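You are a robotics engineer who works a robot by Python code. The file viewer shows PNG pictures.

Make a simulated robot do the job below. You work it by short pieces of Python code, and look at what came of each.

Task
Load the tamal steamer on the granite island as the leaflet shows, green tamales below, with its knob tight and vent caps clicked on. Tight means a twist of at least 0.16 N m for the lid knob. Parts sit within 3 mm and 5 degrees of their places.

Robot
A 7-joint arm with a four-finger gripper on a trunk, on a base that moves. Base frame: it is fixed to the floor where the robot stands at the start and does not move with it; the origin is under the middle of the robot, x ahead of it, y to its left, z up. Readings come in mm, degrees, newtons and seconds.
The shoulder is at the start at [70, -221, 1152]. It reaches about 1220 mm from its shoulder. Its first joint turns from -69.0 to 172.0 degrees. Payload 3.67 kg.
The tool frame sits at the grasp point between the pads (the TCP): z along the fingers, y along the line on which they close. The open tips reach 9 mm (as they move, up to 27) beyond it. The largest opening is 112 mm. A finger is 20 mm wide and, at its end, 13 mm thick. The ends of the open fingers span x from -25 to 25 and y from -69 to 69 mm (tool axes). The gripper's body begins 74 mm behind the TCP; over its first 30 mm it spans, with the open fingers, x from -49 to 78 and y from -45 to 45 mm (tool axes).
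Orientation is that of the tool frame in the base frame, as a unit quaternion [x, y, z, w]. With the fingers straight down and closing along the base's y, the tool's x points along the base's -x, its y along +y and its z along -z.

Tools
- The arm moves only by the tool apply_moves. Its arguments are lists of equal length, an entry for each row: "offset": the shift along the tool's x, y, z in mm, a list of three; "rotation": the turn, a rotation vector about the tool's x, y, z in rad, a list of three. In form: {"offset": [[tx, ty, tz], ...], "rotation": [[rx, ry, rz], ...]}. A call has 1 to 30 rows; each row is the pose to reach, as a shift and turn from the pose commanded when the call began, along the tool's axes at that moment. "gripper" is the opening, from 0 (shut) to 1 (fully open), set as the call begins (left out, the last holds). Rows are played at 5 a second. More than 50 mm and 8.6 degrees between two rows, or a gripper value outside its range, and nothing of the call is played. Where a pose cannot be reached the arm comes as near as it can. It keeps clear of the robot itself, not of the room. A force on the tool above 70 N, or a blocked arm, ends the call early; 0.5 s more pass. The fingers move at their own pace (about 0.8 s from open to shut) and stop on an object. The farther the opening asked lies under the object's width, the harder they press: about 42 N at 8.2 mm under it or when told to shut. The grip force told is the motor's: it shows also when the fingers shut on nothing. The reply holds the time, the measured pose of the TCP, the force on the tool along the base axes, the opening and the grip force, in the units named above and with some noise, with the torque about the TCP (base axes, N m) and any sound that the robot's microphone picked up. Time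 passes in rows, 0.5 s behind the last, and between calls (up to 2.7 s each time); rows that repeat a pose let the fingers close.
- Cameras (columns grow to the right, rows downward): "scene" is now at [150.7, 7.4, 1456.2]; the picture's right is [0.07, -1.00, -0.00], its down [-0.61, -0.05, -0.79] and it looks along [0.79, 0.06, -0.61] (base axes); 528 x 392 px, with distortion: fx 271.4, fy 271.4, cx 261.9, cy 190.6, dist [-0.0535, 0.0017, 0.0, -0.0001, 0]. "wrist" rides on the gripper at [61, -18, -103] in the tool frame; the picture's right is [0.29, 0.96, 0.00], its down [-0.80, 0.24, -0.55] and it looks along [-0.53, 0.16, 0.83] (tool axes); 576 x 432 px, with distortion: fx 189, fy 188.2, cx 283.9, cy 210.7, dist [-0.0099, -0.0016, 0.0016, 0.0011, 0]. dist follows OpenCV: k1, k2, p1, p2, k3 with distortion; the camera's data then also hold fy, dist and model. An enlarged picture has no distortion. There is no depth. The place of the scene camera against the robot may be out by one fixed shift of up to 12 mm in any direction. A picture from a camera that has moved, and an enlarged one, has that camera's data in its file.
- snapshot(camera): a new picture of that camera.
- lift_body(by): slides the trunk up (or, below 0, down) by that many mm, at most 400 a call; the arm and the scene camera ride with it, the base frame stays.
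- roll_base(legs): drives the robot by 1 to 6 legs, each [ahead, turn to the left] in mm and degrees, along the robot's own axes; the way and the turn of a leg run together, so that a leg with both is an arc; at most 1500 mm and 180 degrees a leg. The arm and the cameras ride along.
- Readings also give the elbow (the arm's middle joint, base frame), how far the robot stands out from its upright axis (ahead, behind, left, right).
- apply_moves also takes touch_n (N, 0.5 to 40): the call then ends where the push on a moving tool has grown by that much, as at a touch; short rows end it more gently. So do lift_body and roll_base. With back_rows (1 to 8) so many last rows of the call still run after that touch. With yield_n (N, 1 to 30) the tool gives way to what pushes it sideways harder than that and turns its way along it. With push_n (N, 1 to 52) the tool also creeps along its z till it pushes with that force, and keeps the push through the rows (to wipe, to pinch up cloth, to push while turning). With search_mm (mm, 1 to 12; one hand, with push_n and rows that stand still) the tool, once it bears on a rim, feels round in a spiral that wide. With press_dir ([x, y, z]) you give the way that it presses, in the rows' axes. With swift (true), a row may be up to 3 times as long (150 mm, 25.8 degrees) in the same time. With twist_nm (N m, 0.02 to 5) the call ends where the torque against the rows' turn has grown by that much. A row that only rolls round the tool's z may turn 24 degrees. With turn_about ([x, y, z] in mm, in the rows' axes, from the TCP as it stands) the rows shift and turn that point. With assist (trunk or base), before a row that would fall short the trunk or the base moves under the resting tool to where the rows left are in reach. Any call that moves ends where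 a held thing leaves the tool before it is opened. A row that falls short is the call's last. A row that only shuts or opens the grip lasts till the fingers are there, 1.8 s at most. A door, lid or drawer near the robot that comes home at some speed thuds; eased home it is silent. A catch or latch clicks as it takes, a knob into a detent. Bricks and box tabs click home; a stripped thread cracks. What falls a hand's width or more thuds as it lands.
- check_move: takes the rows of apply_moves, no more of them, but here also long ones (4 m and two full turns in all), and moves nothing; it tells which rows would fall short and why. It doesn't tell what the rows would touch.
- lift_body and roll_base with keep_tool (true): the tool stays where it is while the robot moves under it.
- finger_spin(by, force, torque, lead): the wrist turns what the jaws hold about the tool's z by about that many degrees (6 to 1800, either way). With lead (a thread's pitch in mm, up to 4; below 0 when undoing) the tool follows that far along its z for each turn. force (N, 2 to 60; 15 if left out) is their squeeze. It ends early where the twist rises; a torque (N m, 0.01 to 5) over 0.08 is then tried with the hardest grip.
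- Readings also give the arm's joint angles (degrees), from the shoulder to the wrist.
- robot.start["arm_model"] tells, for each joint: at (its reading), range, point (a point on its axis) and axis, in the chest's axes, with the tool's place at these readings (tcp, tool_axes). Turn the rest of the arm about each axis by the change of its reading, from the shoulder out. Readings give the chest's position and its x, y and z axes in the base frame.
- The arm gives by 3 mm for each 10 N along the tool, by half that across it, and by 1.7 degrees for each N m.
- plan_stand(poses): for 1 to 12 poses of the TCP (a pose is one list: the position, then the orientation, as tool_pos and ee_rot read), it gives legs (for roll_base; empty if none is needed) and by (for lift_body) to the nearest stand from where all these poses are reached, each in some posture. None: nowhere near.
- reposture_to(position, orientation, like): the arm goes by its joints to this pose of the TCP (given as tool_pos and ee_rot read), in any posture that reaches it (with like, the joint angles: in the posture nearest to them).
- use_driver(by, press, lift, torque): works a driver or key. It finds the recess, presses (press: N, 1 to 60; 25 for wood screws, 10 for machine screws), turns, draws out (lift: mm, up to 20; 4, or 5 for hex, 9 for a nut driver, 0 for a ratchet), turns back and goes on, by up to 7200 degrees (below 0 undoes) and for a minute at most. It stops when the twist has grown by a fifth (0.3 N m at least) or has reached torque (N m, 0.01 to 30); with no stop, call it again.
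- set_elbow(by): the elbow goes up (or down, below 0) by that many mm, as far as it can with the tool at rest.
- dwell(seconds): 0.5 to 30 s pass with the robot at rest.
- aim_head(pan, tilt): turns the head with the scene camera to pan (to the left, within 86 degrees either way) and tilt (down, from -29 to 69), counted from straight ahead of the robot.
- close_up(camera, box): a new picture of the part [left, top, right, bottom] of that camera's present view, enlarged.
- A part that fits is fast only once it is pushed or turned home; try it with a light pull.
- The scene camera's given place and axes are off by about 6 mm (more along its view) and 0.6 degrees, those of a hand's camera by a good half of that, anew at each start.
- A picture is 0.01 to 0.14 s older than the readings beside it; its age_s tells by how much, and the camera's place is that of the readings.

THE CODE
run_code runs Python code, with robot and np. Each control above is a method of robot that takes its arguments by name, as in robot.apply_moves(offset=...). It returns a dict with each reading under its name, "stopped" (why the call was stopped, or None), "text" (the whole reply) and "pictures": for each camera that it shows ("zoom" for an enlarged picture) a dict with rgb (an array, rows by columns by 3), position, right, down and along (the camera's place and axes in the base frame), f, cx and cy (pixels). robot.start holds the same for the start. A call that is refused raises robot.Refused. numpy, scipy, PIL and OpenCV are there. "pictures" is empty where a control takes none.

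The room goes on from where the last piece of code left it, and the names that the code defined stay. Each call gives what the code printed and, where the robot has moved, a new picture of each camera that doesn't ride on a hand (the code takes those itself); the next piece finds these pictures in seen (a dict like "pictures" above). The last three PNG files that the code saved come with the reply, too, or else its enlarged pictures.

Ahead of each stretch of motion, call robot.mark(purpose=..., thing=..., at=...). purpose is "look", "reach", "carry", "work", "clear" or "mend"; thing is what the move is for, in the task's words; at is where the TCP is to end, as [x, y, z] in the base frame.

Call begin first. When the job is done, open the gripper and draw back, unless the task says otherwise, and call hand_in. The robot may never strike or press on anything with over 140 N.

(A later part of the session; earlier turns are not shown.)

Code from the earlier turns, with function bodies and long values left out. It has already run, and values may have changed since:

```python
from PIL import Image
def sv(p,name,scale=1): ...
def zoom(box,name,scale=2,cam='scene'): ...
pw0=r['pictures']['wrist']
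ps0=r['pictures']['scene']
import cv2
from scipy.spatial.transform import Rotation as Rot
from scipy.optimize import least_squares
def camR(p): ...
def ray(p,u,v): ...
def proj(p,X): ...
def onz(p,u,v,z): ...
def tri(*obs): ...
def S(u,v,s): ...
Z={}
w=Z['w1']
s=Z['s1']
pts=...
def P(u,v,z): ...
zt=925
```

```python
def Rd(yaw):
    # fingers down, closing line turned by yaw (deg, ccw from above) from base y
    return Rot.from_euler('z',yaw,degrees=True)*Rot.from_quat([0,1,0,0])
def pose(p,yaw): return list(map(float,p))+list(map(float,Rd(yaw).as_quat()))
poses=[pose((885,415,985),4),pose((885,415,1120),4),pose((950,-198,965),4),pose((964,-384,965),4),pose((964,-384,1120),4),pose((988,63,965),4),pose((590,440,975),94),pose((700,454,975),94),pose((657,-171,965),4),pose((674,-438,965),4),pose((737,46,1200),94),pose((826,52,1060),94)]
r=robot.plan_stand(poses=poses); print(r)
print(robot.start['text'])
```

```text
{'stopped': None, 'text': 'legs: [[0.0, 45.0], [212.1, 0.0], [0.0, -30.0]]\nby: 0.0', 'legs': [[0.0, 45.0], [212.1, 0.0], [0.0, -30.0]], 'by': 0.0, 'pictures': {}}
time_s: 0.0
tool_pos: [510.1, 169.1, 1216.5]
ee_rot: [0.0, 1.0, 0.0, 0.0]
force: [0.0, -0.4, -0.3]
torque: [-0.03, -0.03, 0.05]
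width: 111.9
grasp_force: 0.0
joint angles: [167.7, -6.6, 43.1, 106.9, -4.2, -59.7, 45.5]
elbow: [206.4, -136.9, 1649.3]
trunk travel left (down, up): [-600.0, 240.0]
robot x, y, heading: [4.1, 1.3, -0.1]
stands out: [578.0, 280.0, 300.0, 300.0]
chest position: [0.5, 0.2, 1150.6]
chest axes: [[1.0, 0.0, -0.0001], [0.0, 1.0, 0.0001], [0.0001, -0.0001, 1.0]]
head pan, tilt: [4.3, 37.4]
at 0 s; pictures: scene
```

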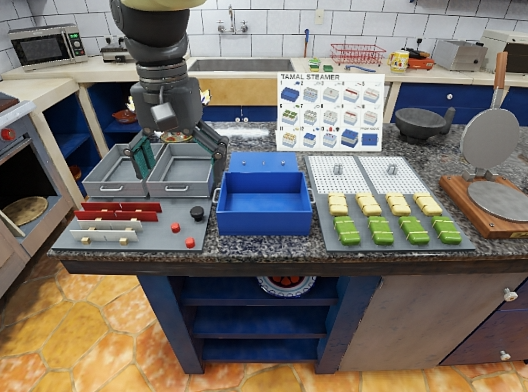

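```python
zoom([184,0,384,150],'a.png',1.5,'wrist')
for uv in [(282,40),(232,2),(333,2)]:
    print([onz(pw0,*uv,z) for z in (0,150,300)])
AM=robot.start['arm_model']
q0=np.array(AM['at']);AX=np.array(AM['axis']);PT=np.array(AM['point']);RNG=np.array(AM['range'])
AX=AX/np.linalg.norm(AX,axis=1)[:,None]
T0p=np.array(AM['tcp']);T0R=np.array(AM['tool_axes']).T
def fk(q,allp=False):
    R=np.eye(3);t=np.zeros(3);pts=[]
    for i in range(7):
        pts.append(R@PT[i]+t)
        Ri=Rot.from_rotvec(AX[i]*np.radians(q[i]-q0[i])).as_matrix()
        t=t+R@(PT[i]-Ri@PT[i]);R=R@Ri
    if allp: return R@T0p+t,R@T0R,pts
    return R@T0p+t,R@T0R
print(np.linalg.norm(PT[3]-PT[1]),np.linalg.norm(PT[5]-PT[3]),np.linalg.norm(T0p-PT[5]))
def ik(p,Rm,qi,base=(0,0,0),cz=1150.6,w=0.02):
    Rb=Rot.from_euler('z',base[2],degrees=True).as_matrix()
    pc=Rb.T@(np.array(p)-np.array([base[0],base[1],cz]));Rc=Rb.T@Rm
    def f(q):
        a,b=fk(q); return np.r_[a-pc,Rot.from_matrix(b@Rc.T).as_rotvec()*300,w*(q-qi)]
    s=least_squares(f,np.clip(qi,RNG[:,0]+.1,RNG[:,1]-.1),bounds=(RNG[:,0],RNG[:,1]))
    return s.x,np.linalg.norm(s.fun[:6])
for base in [(150,150,15),(170,170,4),(190,200,4),(180,120,20)]:
    print(base)
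    for ps in poses:
        q,e=ik(ps[:3],Rot.from_quat(ps[3:]).as_matrix(),q0,base)
        print('  ',ps[:3],q.round(0),round(e,1))
```

```text
[array([254.17,  80.59,   0.  ]), array([276.4 ,  88.73, 150.  ]), array([298.62,  96.87, 300.  ])]
[array([ 185.95, -194.49,    0.  ]), array([ 215.93, -155.08,  150.  ]), array([ 245.91, -115.67,  300.  ])]
[array([ 45.06, 277.6 ,   0.  ]), array([ 91.05, 263.34, 150.  ]), array([137.05, 249.09, 300.  ])]
521.236846356817 481.38290372633713 221.50000000000003
(150, 150, 15)
   [885.0, 415.0, 985.0] [136.  -9.  23.  89. -13. -49.  43.] 0.0
   [885.0, 415.0, 1120.0] [144.  -6.  26.  85. -12. -60.  42.] 0.0
   [950.0, -198.0, 965.0] [150.  35.  -8. 101. -36. -46.  11.] 0.0
   [964.0, -384.0, 965.0] [153.  47. -15.  88. -39. -54.  -3.] 0.0
   [964.0, -384.0, 1120.0] [163.  43. -14.  84. -37. -68.  -4.] 0.0
   [988.0, 63.0, 965.0] [138.  18.   9.  96. -27. -46.  25.] 0.0
   [590.0, 440.0, 975.0] [143.  -5.  49. 118. -39. -40.  -3.] 0.0
   [700.0, 454.0, 975.0] [137.  -3.  44. 106. -39. -46. -13.] 0.0
   [657.0, -171.0, 965.0] [170.  22. -27. 141. -38. -24.  14.] 0.0
   [674.0, -438.0, 965.0] [170.  29. -54. 120. -16. -31. -34.] 0.0
   [737.0, 46.0, 1200.0] [168.  41.  28. 123. -44. -73. -36.] 0.0
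   [826.0, 52.0, 1060.0] [154.  36.  21. 119. -50. -57. -39.] 0.0
(170, 170, 4)
   [885.0, 415.0, 985.0] [137. -17.  30.  86. -12. -50.  41.] 0.0
   [885.0, 415.0, 1120.0] [144. -14.  33.  82. -10. -61.  39.] 0.0
   [950.0, -198.0, 965.0] [142.  29.   4.  98. -35. -47.  10.] 0.0
   [964.0, -384.0, 965.0] [141.  40.   0.  85. -38. -55.  -4.] 0.0
   [964.0, -384.0, 1120.0] [151.  39.   1.  81. -36. -69.  -5.] 0.0
   [988.0, 63.0, 965.0] [135.  10.  17.  93. -25. -47.  23.] 0.0
   [590.0, 440.0, 975.0] [144. -11.  56. 116. -39. -40.  -5.] 0.0
   [700.0, 454.0, 975.0] [137. -10.  51. 104. -38. -46. -15.] 0.0
   [657.0, -171.0, 965.0] [165.  22. -14. 139. -40. -26.  17.] 0.0
   [674.0, -438.0, 965.0] [170.  34. -37. 119. -35. -36. -17.] 0.0
   [737.0, 46.0, 1200.0] [160.  35.  38. 121. -42. -71. -40.] 0.0
   [826.0, 52.0, 1060.0] [147.  28.  31. 116. -48. -57. -42.] 0.0
(190, 200, 4)
   [885.0, 415.0, 985.0] [139. -15.  30.  92. -12. -47.  40.] 0.0
   [885.0, 415.0, 1120.0] [147. -11.  33.  88. -11. -59.  39.] 0.0
   [950.0, -198.0, 965.0] [144.  31.   2. 100. -36. -47.   9.] 0.0
   [964.0, -384.0, 965.0] [144.  43.  -2.  86. -39. -55.  -6.] 0.0
   [964.0, -384.0, 1120.0] [153.  40.  -2.  82. -37. -69.  -7.] 0.0
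   [988.0, 63.0, 965.0] [137.  12.  15.  97. -27. -45.  23.] 0.0
   [590.0, 440.0, 975.0] [145. -10.  56. 121. -40. -38.  -3.] 0.0
   [700.0, 454.0, 975.0] [139.  -8.  51. 110. -40. -44. -13.] 0.0
   [657.0, -171.0, 965.0] [168.  23. -19. 140. -42. -26.  15.] 0.0
   [674.0, -438.0, 965.0] [170.  33. -42. 118. -30. -35. -24.] 0.0
   [737.0, 46.0, 1200.0] [164.  39.  36. 123. -43. -72. -40.] 0.0
   [826.0, 52.0, 1060.0] [150.  32.  29. 119. -50. -57. -42.] 0.0
(180, 120, 20)
   [885.0, 415.0, 985.0] [138.  -8.  21.  93. -12. -46.  45.] 0.0
   [885.0, 415.0, 1120.0] [146.  -5.  24.  89. -11. -58.  45.] 0.0
   [950.0, -198.0, 965.0] [156.  35. -16. 109. -36. -42.  14.] 0.0
   [964.0, -384.0, 965.0] [162.  45. -27.  97. -38. -49.  -2.] 0.0
   [964.0, -384.0, 1120.0] [170.  37. -29.  93. -30. -61.  -8.] 0.0
   [988.0, 63.0, 965.0] [143.  19.   4. 103. -27. -42.  28.] 0.0
   [590.0, 440.0, 975.0] [144.  -6.  48. 119. -38. -38.   1.] 0.0
   [700.0, 454.0, 975.0] [138.  -2.  43. 109. -38. -44.  -9.] 0.0
   [657.0, -171.0, 965.0] [170.  17. -34. 144. -23. -22.   1.] 21.3
   [674.0, -438.0, 965.0] [170.  25. -64. 127.  -3. -27. -48.] 0.0
   [737.0, 46.0, 1200.0] [170.  48.  31. 128. -47. -78. -26.] 0.0
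   [826.0, 52.0, 1060.0] [159.  37.  17. 124. -51. -56. -34.] 0.0
at 0 s; pictures: a.png
```

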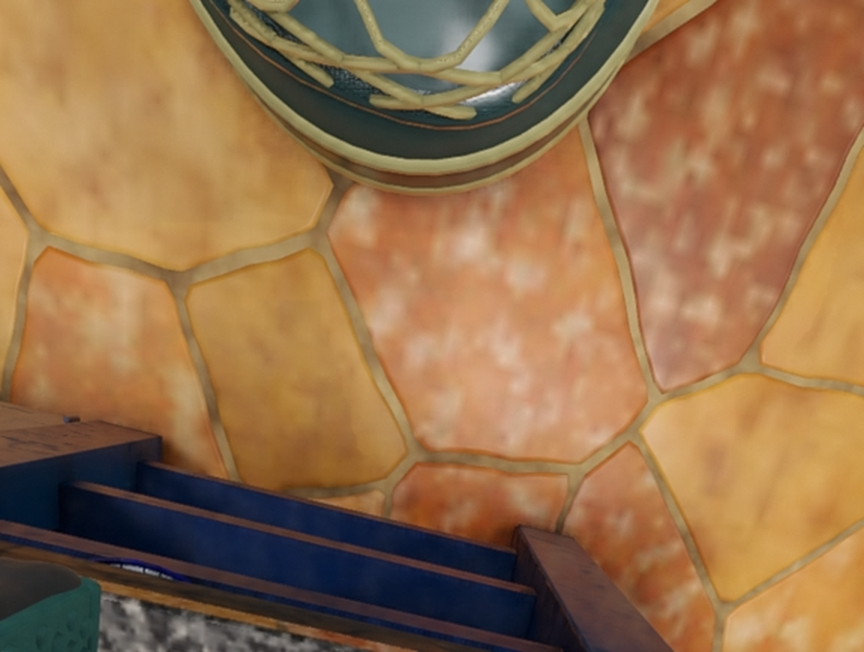

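```python
tests=[((885,415,985),4),((885,415,1130),4),((950,-198,965),4),((964,-384,965),4),((964,-384,1150),4),((988,63,965),4),((590,440,975),94),((590,440,1160),94),((700,454,975),94),((657,-171,965),4),((657,-171,1150),4),((674,-438,965),4),((737,46,1200),94),((737,46,1200),4),((695,-15,1050),94),((695,-15,1160),94),((826,52,1060),94),((585,221,965),4),((585,221,1200),4)]
def ikm(p,Rm,base,cz):
    Rb=Rot.from_euler('z',base[2],degrees=True).as_matrix()
    pc=Rb.T@(np.array(p)-np.array([base[0],base[1],cz]));Rc=Rb.T@Rm
    mid=RNG.mean(1);half=(RNG[:,1]-RNG[:,0])/2
    def f(q):
        a,b=fk(q); return np.r_[a-pc,Rot.from_matrix(b@Rc.T).as_rotvec()*300,2*((q-mid)/half)**6]
    s=least_squares(f,np.array([145,15,20,100,-25,-50,10.]),bounds=(RNG[:,0],RNG[:,1]),max_nfev=60)
    return s.x,np.linalg.norm(s.fun[:6]),np.minimum(s.x-RNG[:,0],RNG[:,1]-s.x).min()
for base,cz in [((98,17,20),1150),((98,17,20),1300),((126,28,25),1300),((150,150,15),1150),((150,150,15),1300)]:
    o=[ikm(p,Rd(y).as_matrix(),base,cz) for p,y in tests]
    print(base,cz,[ (round(e),round(m)) for q,e,m in o])
    if base[0]==98 and cz==1300:
        for (q,e,m),t in zip(o,tests): print('   ',t,q.round(0))
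```

```text
(98, 17, 20) 1150 [(0, 24), (0, 23), (0, 26), (0, 24), (0, 17), (0, 39), (0, 27), (0, 25), (0, 27), (0, 5), (0, 12), (0, 17), (0, 28), (0, 28), (0, 15), (0, 20), (0, 34), (0, 18), (0, 27)]
(98, 17, 20) 1300 [(0, 22), (0, 26), (0, 40), (0, 35), (0, 22), (0, 40), (0, 24), (0, 26), (0, 25), (0, 7), (0, 5), (0, 19), (0, 23), (0, 23), (0, 13), (0, 14), (0, 33), (0, 20), (0, 20)]
    ((885, 415, 985), 4) [108.  -1.  42.  67. -48. -58.  64.]
    ((885, 415, 1130), 4) [115.   3.  51.  68. -50. -69.  64.]
    ((950, -198, 965), 4) [130.  41.   8.  97. -52. -42.  32.]
    ((964, -384, 965), 4) [135.  44. -10.  89. -35. -40.   4.]
    ((964, -384, 1150), 4) [148.  30. -23.  90. -14. -49. -10.]
    ((988, 63, 965), 4) [120.  17.  16.  84. -35. -42.  37.]
    ((590, 440, 975), 94) [104.   1.  63.  99. -79. -63.  17.]
    ((590, 440, 1160), 94) [120.   3.  67.  99. -61. -68.  10.]
    ((700, 454, 975), 94) [103.   2.  62.  86. -74. -64.   3.]
    ((657, -171, 965), 4) [141.  14. -15. 137. -33.  -1.  28.]
    ((657, -171, 1150), 4) [160.  -7. -26. 139.  31. -29. -35.]
    ((674, -438, 965), 4) [147.  31. -43. 125.  16. -11. -51.]
    ((737, 46, 1200), 94) [133.  47.  53. 121. -67. -74. -13.]
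    ((737, 46, 1200), 4) [145.  38.  36. 121. -58. -62.  71.]
    ((695, -15, 1050), 94) [139.  41.  25. 131. -76. -48. -10.]
    ((695, -15, 1160), 94) [132.  57.  52. 130. -74. -76. -10.]
    ((826, 52, 1060), 94) [131.  33.  31. 111. -63. -51. -24.]
    ((585, 221, 965), 4) [126.   6.  38. 124. -76. -34. 110.]
    ((585, 221, 1200), 4) [142.  18.  51. 124. -51. -54.  91.]
(126, 28, 25) 1300 [(0, 23), (0, 26), (0, 33), (0, 32), (0, 25), (0, 45), (0, 30), (0, 29), (0, 29), (0, 1), (0, 0), (0, 16), (0, 16), (0, 16), (0, 7), (0, 7), (0, 26), (0, 14), (0, 14)]
(150, 150, 15) 1150 [(0, 28), (0, 32), (0, 21), (0, 23), (0, 21), (0, 33), (0, 26), (0, 32), (0, 32), (0, 3), (0, 2), (0, 24), (0, 21), (0, 21), (0, 7), (0, 13), (0, 25), (0, 4), (0, 14)]
(150, 150, 15) 1300 [(0, 26), (0, 28), (0, 35), (0, 34), (0, 22), (0, 45), (0, 27), (0, 27), (0, 29), (0, 5), (0, 4), (0, 25), (0, 14), (0, 13), (0, 5), (0, 6), (0, 23), (0, 6), (0, 6)]
at 0 s; pictures: none, as the robot has not moved
```

```python
def mosaic(cam,box,mag=6.0):
    base=robot.snapshot(camera=cam)['pictures'][cam]
    H,W=base['rgb'].shape[:2]
    tw,th=W/mag,H/mag
    l,t,r_,b=box
    nx=max(1,int(np.ceil((r_-l-tw)/(tw*0.85)))+1); ny=max(1,int(np.ceil((b-t-th)/(th*0.85)))+1)
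    xs=np.linspace(l,r_-tw,nx) if nx>1 else [(l+r_-tw)/2]; ys=np.linspace(t,b-th,ny) if ny>1 else [(t+b-th)/2]
    tiles=[]
    for y in ys:
        for x in xs:
            x0=int(round(min(max(x,0),W-tw)));y0=int(round(min(max(y,0),H-th)))
            tiles.append(robot.close_up(camera=cam,box=[x0,y0,min(W,x0+int(round(tw))),min(H,y0+int(round(th)))])['pictures']['zoom'])
    F=base['f']*mag
    ext=np.array([[(0-p['cx'])/p['f'],(0-p['cy'])/p['f'],(p['rgb'].shape[1]-1-p['cx'])/p['f'],(p['rgb'].shape[0]-1-p['cy'])/p['f']] for p in tiles])
    x0,y0=ext[:,0].min(),ext[:,1].min();x1,y1=ext[:,2].max(),ext[:,3].max()
    cx,cy=-x0*F,-y0*F; Wm,Hm=int((x1-x0)*F)+1,int((y1-y0)*F)+1
    acc=np.zeros((Hm,Wm,3),np.float32);wt=np.zeros((Hm,Wm),np.float32)
    for p in tiles:
        s=F/p['f'];M=np.array([[s,0,cx-s*p['cx']],[0,s,cy-s*p['cy']]])
        h,w=p['rgb'].shape[:2]
        ww=np.minimum.outer(np.minimum(np.arange(h),np.arange(h)[::-1]),np.minimum(np.arange(w),np.arange(w)[::-1])).astype(np.float32)
        ww=np.clip(ww-1,0,30)
        a=cv2.warpAffine(p['rgb'].astype(np.float32),M,(Wm,Hm),flags=cv2.INTER_CUBIC);k=cv2.warpAffine(ww,M,(Wm,Hm))
        acc+=a*k[...,None];wt+=k
    out={k:np.array(base[k],float) for k in('position','right','down','along')}
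    out.update(rgb=np.clip(acc/np.maximum(wt,1e-6)[...,None],0,255).astype('uint8'),f=F,cx=cx,cy=cy,cam=cam,base=base)
    return out
import time
t=time.time()
V={}
V['s0']=mosaic('scene',[44,66,484,262]); print(V['s0']['rgb'].shape,time.time()-t)
V['w0']=mosaic('wrist',[0,90,470,330],4); print(V['w0']['rgb'].shape,time.time()-t)
V['w0']['tool']=(np.array(robot.start['tool_pos']),np.array(robot.start['ee_rot']))
sv(V['s0'],'a.png',0.55);sv(V['w0'],'b.png',0.7)
print(repr(V['w0']['base']['along']),V['w0']['base']['along'].tolist(),robot.start['tool_pos'],robot.start['ee_rot'])
```

```text
(1250, 2778, 3) 19.140255451202393
(1028, 1952, 3) 28.914251565933228
array([ 0.53,  0.16, -0.83]) [0.531, 0.159, -0.8324] [510.1, 169.1, 1216.5] [0.0, 1.0, 0.0, 0.0]
at 0 s; pictures: a.png, b.png
```

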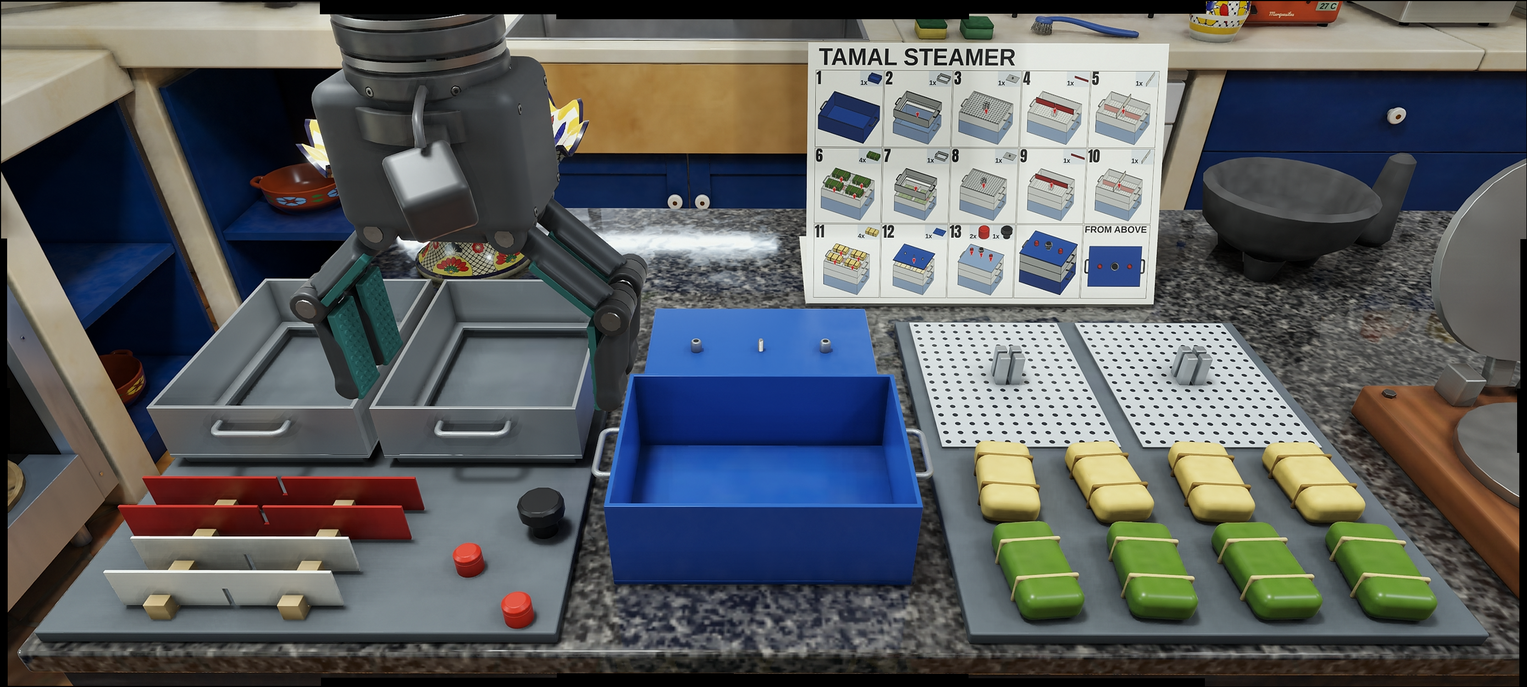

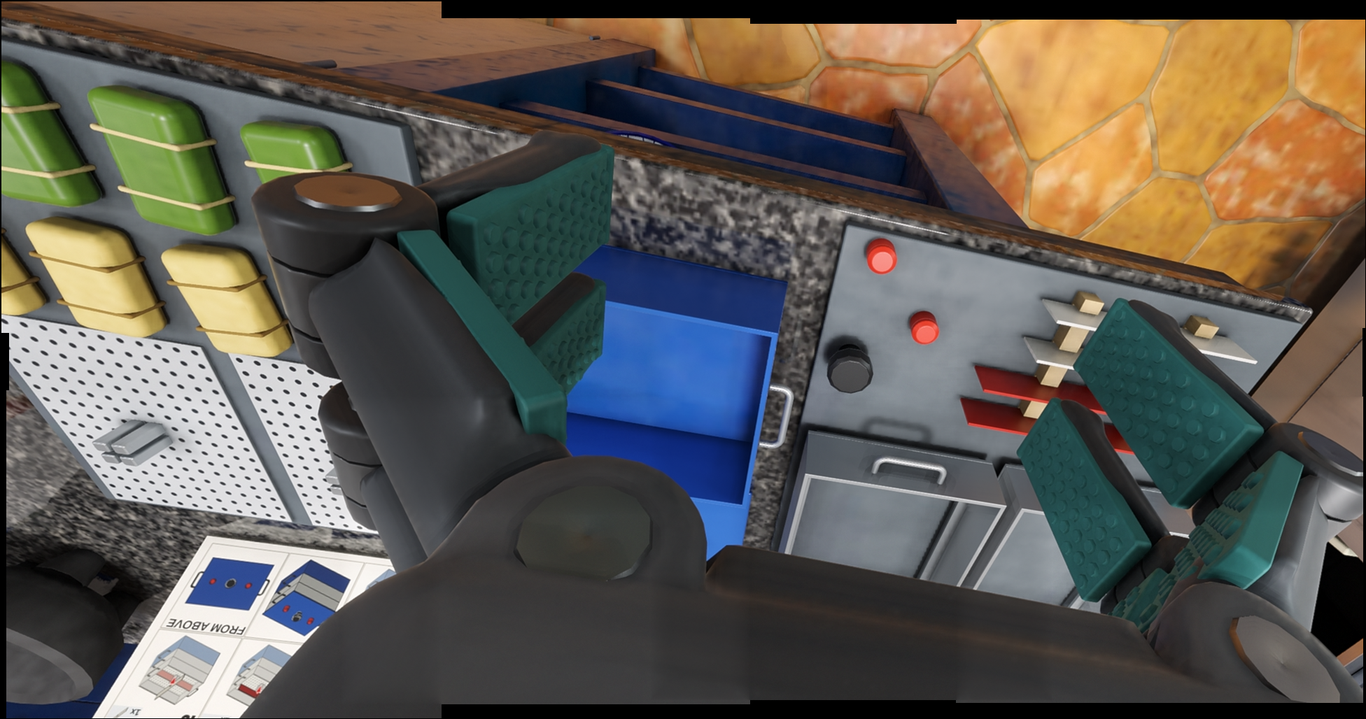

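```python
def show(r):
    keys=['time_s','tool_pos','ee_rot','force','torque','width','grasp_force','joint angles']
    print('stopped:',r.get('stopped'))
    print(r['text'])
robot.mark(purpose='reach',thing='first tier',at=[523,323,1216])
r=robot.roll_base(legs=[[85,17]]); show(r)
r=robot.aim_head(pan=-13,tilt=43); show(r)
LAST=r
```

```text
stopped: None
time_s: 1.9
tool_pos: [520.8, 324.4, 1215.7]
ee_rot: [-0.149, 0.989, 0.0, 0.0]
force: [0.4, -0.7, 0.0]
torque: [-0.02, -0.02, 0.03]
width: 111.9
grasp_force: 0.1
joint angles: [167.7, -6.6, 43.1, 107.0, -4.2, -59.7, 45.5]
elbow: [319.8, -57.9, 1649.3]
trunk travel left (down, up): [-600.0, 240.0]
robot x, y, heading: [80.5, 12.1, 17.0]
stands out: [577.0, 280.0, 300.0, 300.0]
chest position: [82.6, 12.6, 1152.4]
chest axes: [[0.9557, 0.2943, 0.0003], [-0.2943, 0.9557, 0.0003], [-0.0003, -0.0003, 1.0]]
head pan, tilt: [4.3, 37.4]
stopped: None
time_s: 3.1
tool_pos: [521.0, 324.7, 1215.4]
ee_rot: [-0.149, 0.989, 0.0, 0.0]
force: [0.1, -0.5, -0.1]
torque: [0.02, -0.01, -0.01]
width: 111.9
grasp_force: 0.0
joint angles: [167.7, -6.6, 43.1, 107.0, -4.2, -59.6, 45.5]
elbow: [319.8, -57.9, 1649.3]
trunk travel left (down, up): [-600.0, 240.0]
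robot x, y, heading: [80.3, 12.1, 17.0]
stands out: [578.0, 280.0, 300.0, 300.0]
chest position: [82.8, 12.8, 1152.4]
chest axes: [[0.9557, 0.2943, -0.0001], [-0.2943, 0.9557, 0.0001], [0.0001, -0.0001, 1.0]]
head pan, tilt: [-12.9, 43.1]
at 3 s; pictures: scene
```

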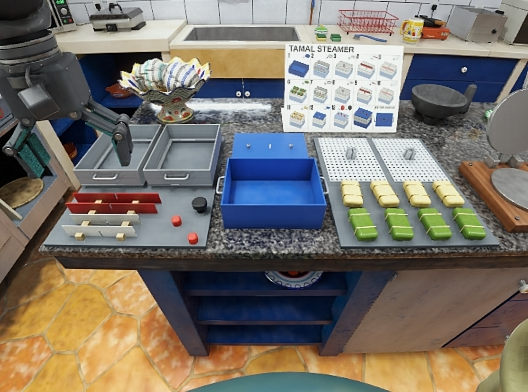

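```python
def grab(name,cam,box,mag,r):
    V[name]=mosaic(cam,box,mag); V[name]['tool']=(np.array(r['tool_pos'],float),np.array(r['ee_rot'],float)); V[name]['width']=r['width']
    return V[name]
V['s0']['tool']=V['w0']['tool']
grab('s1','scene',[0,40,500,256],6,LAST); grab('w1','wrist',[0,90,470,330],4,LAST)
sv(V['s1'],'a.png',0.5);sv(V['w1'],'b.png',0.7)
print(V['s1']['position'],V['s1']['along'],V['w1']['position'])
```

```text
[ 226.3   33.9 1446.5] [ 0.73  0.05 -0.68] [ 467.   290.  1318.5]
at 3 s; pictures: a.png, b.png
```

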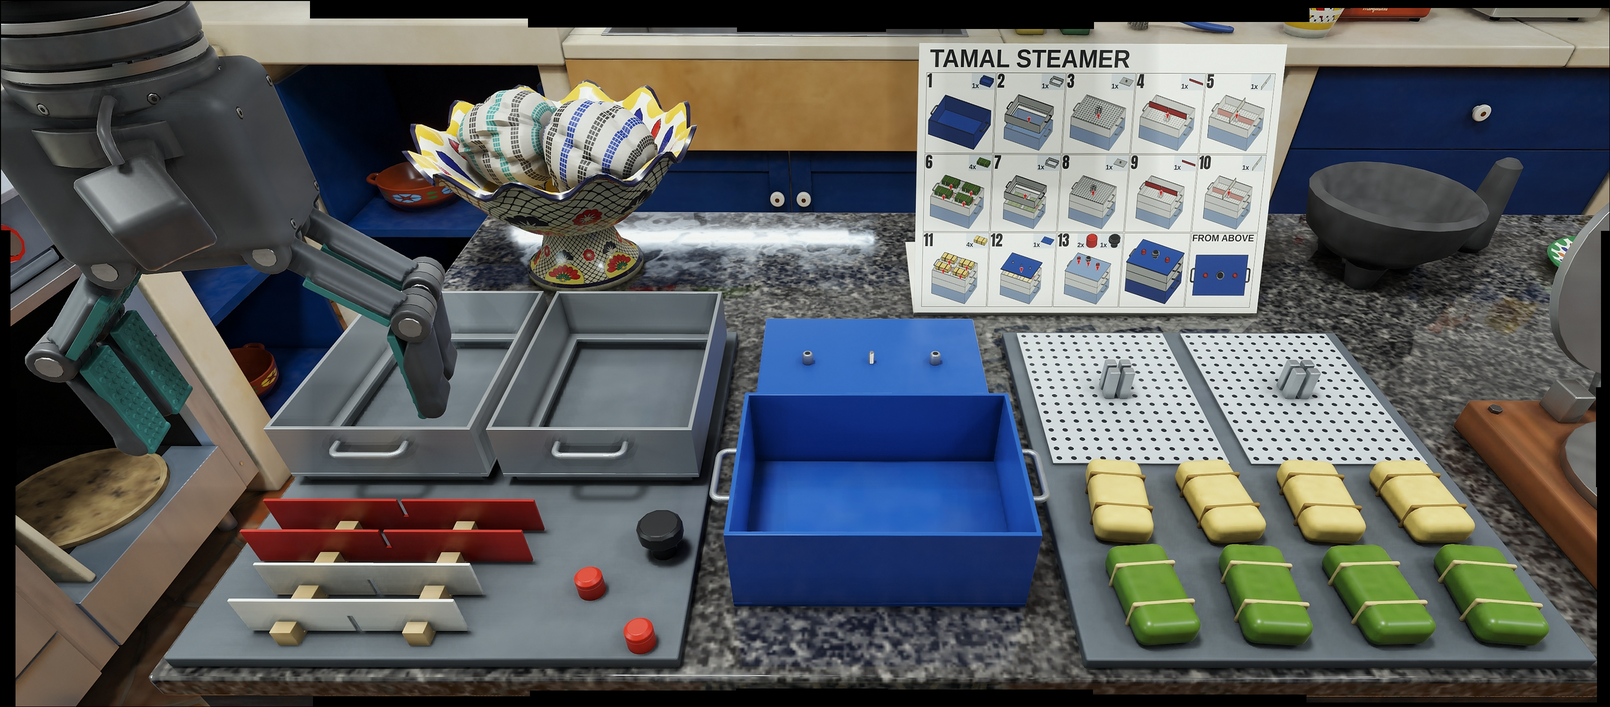

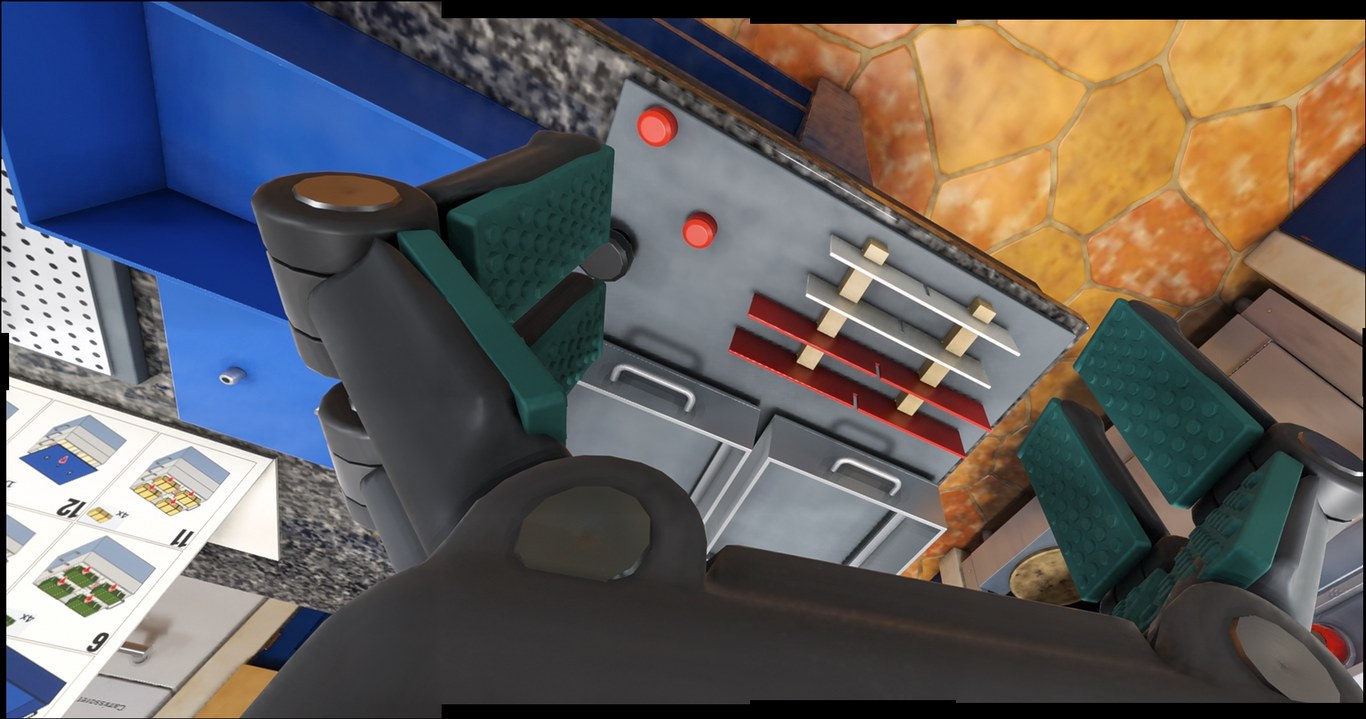

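```python
sc={'s0':0.55,'w0':0.7,'s1':0.5,'w1':0.7}
OBS={
'potNL':{'s0':(605,506),'s1':(725,534),'w0':(778,336)},
'potNLb':{'s0':(615,584),'s1':(735,605),'w0':(786,281)},
'potNR':{'s0':(923,506),'s1':(1041,535)},
'potNRb':{'s0':(912,584),'s1':(1027,606)},
'potFL':{'s0':(633,375),'s1':(745,393),'w0':(749,507)},
'potFR':{'s0':(895,375),'s1':(1009,393),'w1':(24,226)},
'potFRin':{'s0':(883,446),'s1':(995,462),'w1':(168,188)},
'tANR':{'s0':(578,409),'s1':(703,429),'w0':(805,474)},
'tANL':{'s0':(370,408),'s1':(487,429),'w0':(1006,506),'w1':(752,451)},
'tANLb':{'s0':(384,458),'s1':(503,477),'w0':(993,463),'w1':(759,405)},
'tBNR':{'s1':(468,429),'w0':(1023,510),'w1':(768,459)},
'tBNL':{'s0':(146,407),'s1':(264,428),'w1':(946,528)},
'r1R':{'s0':(416,477),'s1':(538,500),'w0':(968,421),'w1':(729,353)},
'r1L':{'s0':(143,477),'s1':(263,500),'w1':(964,455)},
'r2R':{'s0':(402,506),'s1':(526,530),'w0':(983,391),'w1':(749,316)},
'r2L':{'s0':(119,506),'s1':(241,530),'w1':(990,428)},
'w1R':{'s0':(349,537),'s1':(473,563),'w0':(1036,360),'w1':(807,296)},
'w1L':{'s0':(131,537),'s1':(253,563),'w1':(991,387)},
'w2R':{'s0':(332,571),'s1':(456,600),'w0':(1054,323),'w1':(830,254)},
'w2L':{'s0':(103,571),'s1':(228,599),'w0':(1257,361),'w1':(1020,354)},
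'capN':{'s0':(516,600),'s1':(638,627),'w0':(881,260),'w1':(654,128)},
'capF':{'s0':(467,551),'s1':(589,575),'w0':(925,331),'w1':(698,232)},
'knob':{'s0':(541,500),'s1':(660,523),'w0':(850,373)},
'lidFR':{'s0':(866,309),'s1':(974,319),'w1':(178,418)},
'ventR':{'s0':(825,340),'s1':(935,354),'w1':(226,378)},
'leafTL':{'s0':(807,43),'s1':(920,43)},
'leafBL':{'s0':(805,303),'s1':(913,312),'w1':(275,460)},
'leafBR':{'s0':(1153,303),'s1':(1257,312),'w0':(206,537)},
'p1FL':{'s0':(909,323),'s1':(1017,333),'w1':(110,375)},
'p2FR':{'s0':(1223,323),'s1':(1327,334),'w0':(113,499)},
'p2FL':{'s0':(1075,323),'s1':(1180,333),'w0':(290,522)},
'p2NL':{'s0':(1143,446),'s1':(1248,463),'w0':(203,347)},
}
def corr(p,rv,dt):
    R=camR(p); q=dict(p); q['position']=np.array(p['position'])+R@dt
    R2=R@Rot.from_rotvec(rv).as_matrix(); q['right'],q['down'],q['along']=R2.T; return q
names=list(OBS)
X0=np.array([tri(*[(V[v],*S(*uv,sc[v])) for v,uv in OBS[n].items()])[0] for n in names])
vs=list(sc)
def unpack(x):
    c={}
    for i,v in enumerate(vs):
        g=x[0:6] if v[0]=='s' else x[6:12]; e=x[12+6*i:18+6*i]
        c[v]=corr(V[v],np.radians(g[:3]+e[:3]),g[3:]+e[3:])
    return c,x[12+6*len(vs):].reshape(-1,3)
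def f(x):
    c,X=unpack(x);res=[]
    for n,Xi in zip(names,X):
        for v,uv in OBS[n].items(): res+=list((proj(c[v],Xi)[0]-S(*uv,sc[v]))*sc[v]/0.7)
    return np.r_[res,x[:3]/0.5,x[3:6]/7,x[6:9]/0.3,x[9:12]/2.5,(x[12:12+6*len(vs)].reshape(-1,6)/[.04,.04,.04,.4,.4,.4]).ravel()]
s=least_squares(f,np.r_[np.zeros(12+6*len(vs)),X0.ravel()],loss='soft_l1')
print(s.cost,s.x[:12]);C,X=unpack(s.x)
cov=np.linalg.inv(s.jac.T@s.jac);print(np.sqrt(np.diag(cov))[:12])
for n,Xi in zip(names,X): print(n,Xi,[ (proj(C[v],Xi)[0]-S(*uv,sc[v])).round(1).tolist() for v,uv in OBS[n].items()])
PX=dict(zip(names,X)); x_first=s.x.copy()
```

```text
70.91849839836777 [-0.16  0.31 -0.35 -9.41  2.14 -5.07  0.12 -0.18 -0.22 -1.39 -0.12  0.35]
[0.24 0.25 0.22 3.03 2.94 2.8  0.21 0.23 0.24 2.52 2.32 2.3 ]
potNL [ 641.61  163.84 1000.11] [[0.7, -0.2], [0.3, -0.3], [0.8, -0.3]]
potNLb [636.38 162.07 920.88] [[0.8, -1.1], [0.5, 0.6], [2.1, -0.2]]
potNR [ 657.43  -75.8  1003.2 ] [[-1.2, 0.7], [1.3, -0.8]]
potNRb [652.47 -76.8  923.8 ] [[0.2, -0.1], [-0.2, 0.1]]
potFL [824.34 179.05 996.72] [[-4.9, 0.5], [0.6, 0.9], [-0.9, 1.0]]
potFR [ 835.13  -63.7  1004.28] [[-0.2, -1.0], [0.5, 0.3], [0.1, -0.2]]
potFRin [831.28 -60.79 924.36] [[1.0, -0.6], [-0.5, -1.1], [0.5, -0.7]]
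tANR [775.23 217.   991.13] [[0.3, 0.3], [-17.1, 0.4], [-1.4, 0.4]]
tANL [754.73 396.4  996.39] [[-0.3, -0.3], [0.0, -1.2], [-0.7, -0.6], [0.6, -0.2]]
tANLb [745.72 392.18 948.05] [[-0.1, -0.9], [0.6, -1.4], [-0.5, -5.5], [2.4, -0.0]]
tBNR [ 751.08  410.26 1000.6 ] [[0.8, -5.2], [-0.0, -0.3], [1.1, -0.4]]
tBNL [736.68 587.68 998.5 ] [[0.5, 0.1], [0.0, -0.2], [0.5, 0.0]]
r1R [699.79 340.69 966.66] [[0.3, 1.2], [-4.7, -0.8], [-1.4, 4.1], [0.3, -1.2]]
r1L [674.33 561.62 973.3 ] [[-0.3, 0.0], [2.4, -0.4], [1.7, -0.0]]
r2R [662.66 337.72 967.92] [[0.5, 0.4], [-6.4, 0.1], [-0.1, -0.5], [-0.9, 0.6]]
r2L [638.98 558.8  973.32] [[0.0, -0.6], [0.8, 0.7], [0.8, 0.2]]
w1R [623.53 364.48 968.65] [[-0.0, 0.6], [-4.1, 0.5], [-0.3, 1.4], [-1.0, -0.3]]
w1L [608.05 530.64 970.96] [[-2.1, -0.3], [0.6, 0.3], [-0.7, -0.1]]
w2R [587.82 361.25 968.17] [[1.2, 0.9], [-0.3, -1.1], [1.2, -2.1], [-0.5, 1.0]]
w2L [571.85 527.39 971.44] [[0.2, -0.5], [-0.4, 0.7], [-0.0, 0.0], [-0.2, 0.0]]
capN [585.08 223.98 952.29] [[0.0, -0.0], [0.9, 0.3], [2.1, -0.1], [-0.5, 0.2]]
capF [632.08 276.86 952.24] [[0.4, 0.3], [-0.8, 1.3], [0.6, 0.5], [-1.6, 0.2]]
knob [676.17 227.04 971.  ] [[-0.5, -0.4], [-0.2, 1.1], [-0.8, 0.3]]
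lidFR [1075.79  -48.76  935.3 ] [[-0.1, 0.8], [-0.1, 0.4], [-0.2, 0.6]]
ventR [975.71  -0.97 950.01] [[-0.4, 2.8], [0.1, -0.2], [-0.3, 0.6]]
leafTL [1192.34   34.86 1200.03] [[0.4, -1.1], [-0.4, 1.0]]
leafBL [1103.86   23.33  924.48] [[-0.2, 0.4], [0.2, 0.2], [-0.1, 0.3]]
leafBR [1134.52 -397.04  928.35] [[0.7, -0.0], [-1.0, -0.1], [-0.1, -0.1]]
p1FL [1048.34  -97.32  935.95] [[0.2, -0.6], [-0.2, 0.3], [0.1, -0.1]]
p2FR [1077.46 -457.89  936.96] [[0.6, 0.0], [-0.7, -1.2], [0.1, -0.6]]
p2FL [1060.31 -285.95  938.72] [[-0.5, -0.7], [0.8, 0.3], [0.2, -0.2]]
p2NL [ 834.82 -301.96  936.66] [[-3.4, 0.7], [2.6, 0.2], [-0.1, 0.5]]
at 3 s; pictures: none, as the robot has not moved
```

```python
def crop(p,box,name,s=2):
    im=Image.fromarray(p['rgb']).crop(box); im=im.resize((int(im.width*s),int(im.height*s)),Image.BICUBIC); im.save(name)
crop(V['s1'],(900,540,1560,1000),'a.png',2)
crop(V['s1'],(420,960,1140,1340),'b.png',2)
crop(V['s1'],(2120,680,2720,860),'c.png',2.5)
```

```text
at 3 s; pictures: a.png, b.png, c.png
```

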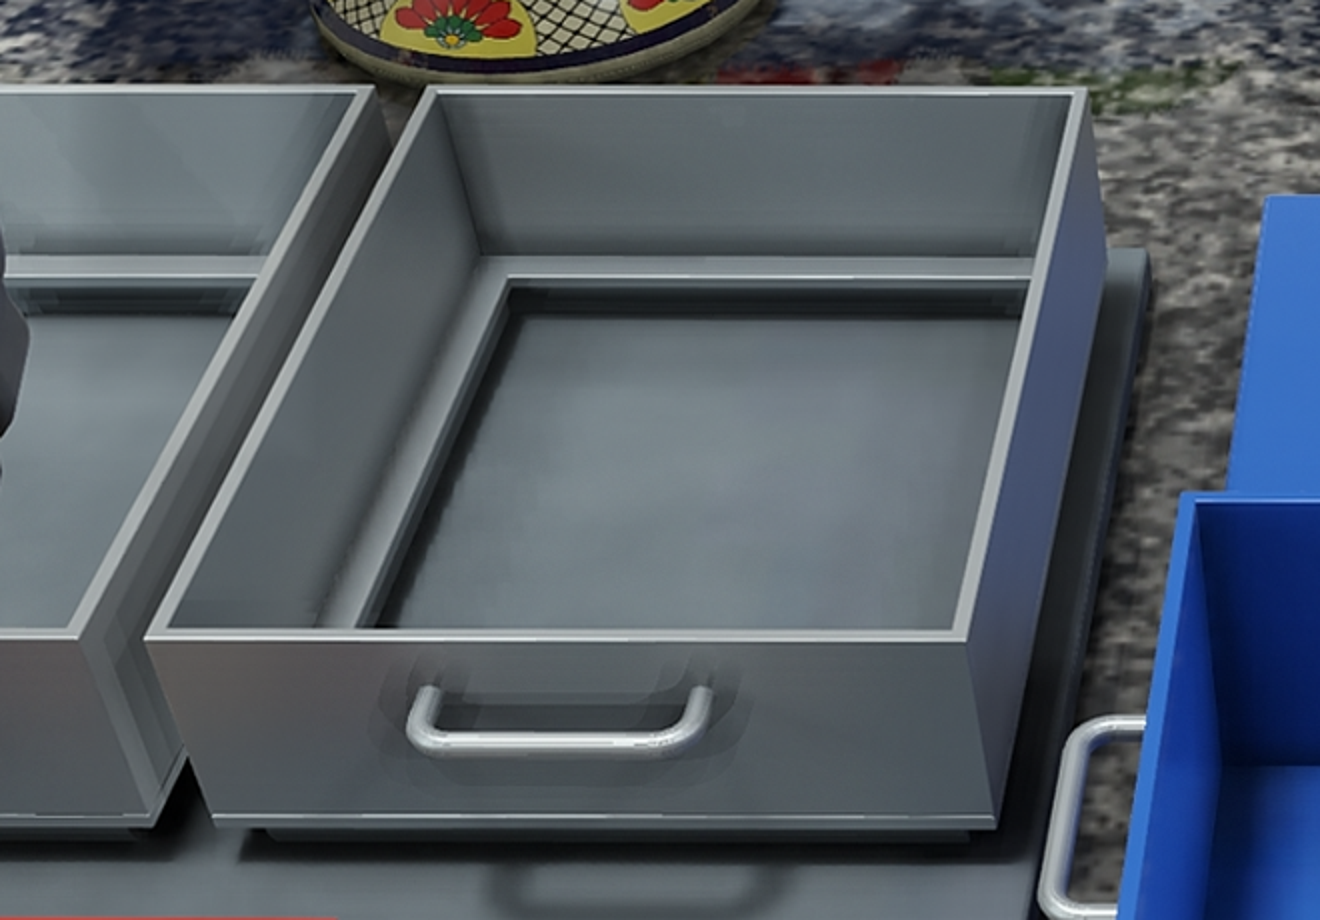

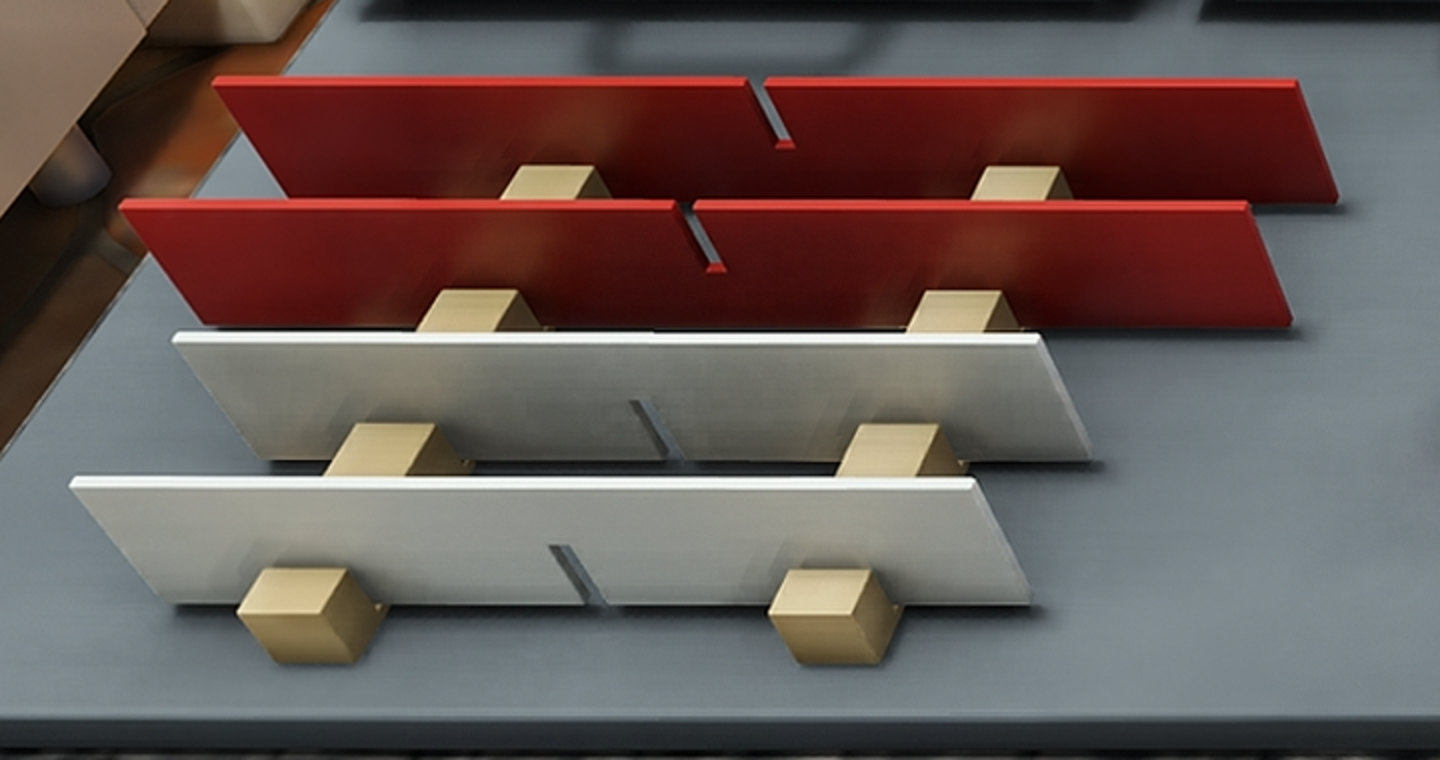

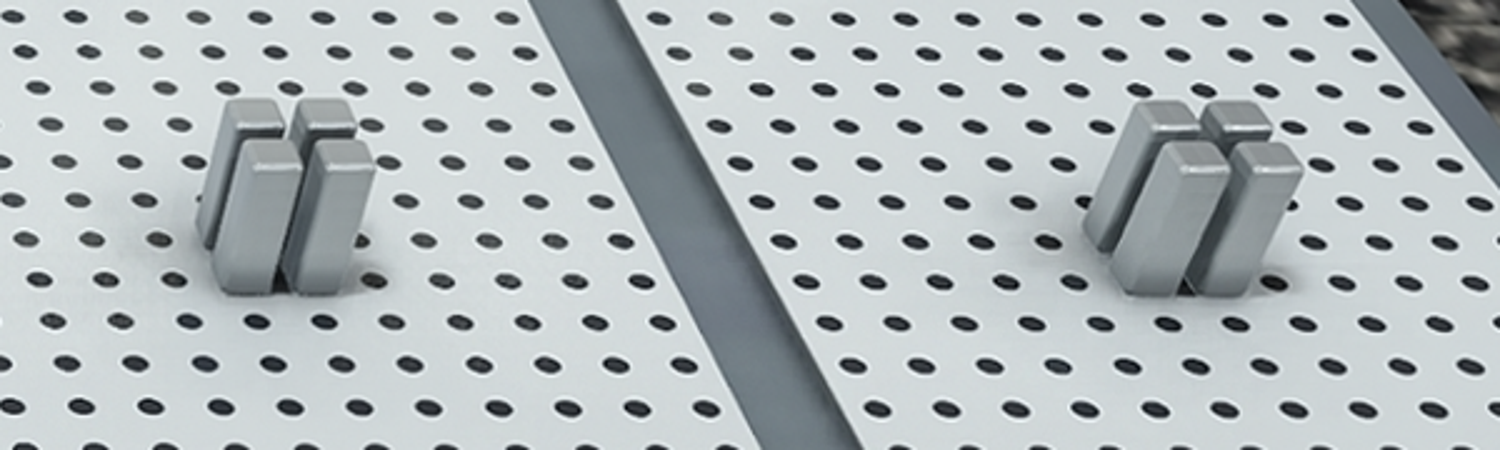

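```python
from scipy.ndimage import map_coordinates, gaussian_filter
PAR={};PRI={};OBJ={};EM={};PM={}
def par(n,v,s): PAR[n]=float(v);PRI[n]=(float(v),float(s))
for c,(sr,st) in {'cs':(0.5,7),'cw':(0.3,2.5)}.items():
    for i,k in enumerate(['rx','ry','rz','x','y','z']):
        par(c+'.'+k,0,sr if i<3 else st); PAR[c+'.'+k]=x_first[i+(6 if c=='cw' else 0)]
K6=['rx','ry','rz','x','y','z']
def addview(v,sr=0.04,st=0.4):
    for i,k in enumerate(K6): par(v+'.'+k,0,sr if i<3 else st)
    if v[0]=='s':
        for i,k in enumerate(K6): par(v+'.t'+k,0,0.07 if i<3 else 0.4)
for v in V: addview(v)
def cam(v,P=None):
    P=P or PAR; c='c'+v[0]
    g=np.array([P[c+'.'+k]+P[v+'.'+k] for k in K6]); return corr(V[v],np.radians(g[:3]),g[3:])
# nominal wrist camera in the tool frame (from the start readings)
_R0=Rot.from_quat([0,1,0,0]).as_matrix()
def toolpose(v,P=None):
    P=P or PAR; p=V[v]
    if v[0]=='w':
        q=corr(p,np.radians([P[v+'.'+k] for k in K6[:3]]),np.array([P[v+'.'+k] for k in K6[3:]]))
        Rt=camR(q)@CW_R.T; return Rt,q['position']-Rt@CW_t
    t,qq=p['tool']; R=Rot.from_rotvec(np.radians([P[v+'.t'+k] for k in K6[:3]])).as_matrix()@Rot.from_quat(qq).as_matrix()
    return R,t+np.array([P[v+'.t'+k] for k in K6[3:]])
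for v in('w0','w1'):
    t,qq=V[v]['tool'];Rt=Rot.from_quat(qq).as_matrix(); print(Rt.T@(V[v]['position']-t)); print((Rt.T@camR(V[v])).T.round(4).tolist())
print(robot.start['pictures'].keys())
crop(V['w0'],(600,160,920,600),'a.png',2.5)
crop(V['w0'],(1420,400,1850,880),'b.png',2.5)
```

```text
[  60.4  -16.9 -103.1]
[[0.2882, 0.9576, 0.001], [-0.7969, 0.2404, -0.5542], [-0.5309, 0.159, 0.8324]]
[  61.83  -17.25 -103.1 ]
[[0.2873, 0.9578, -0.0009], [-0.7973, 0.2387, -0.5544], [-0.5308, 0.16, 0.8323]]
dict_keys(['scene', 'wrist'])
at 3 s; pictures: a.png, b.png
```

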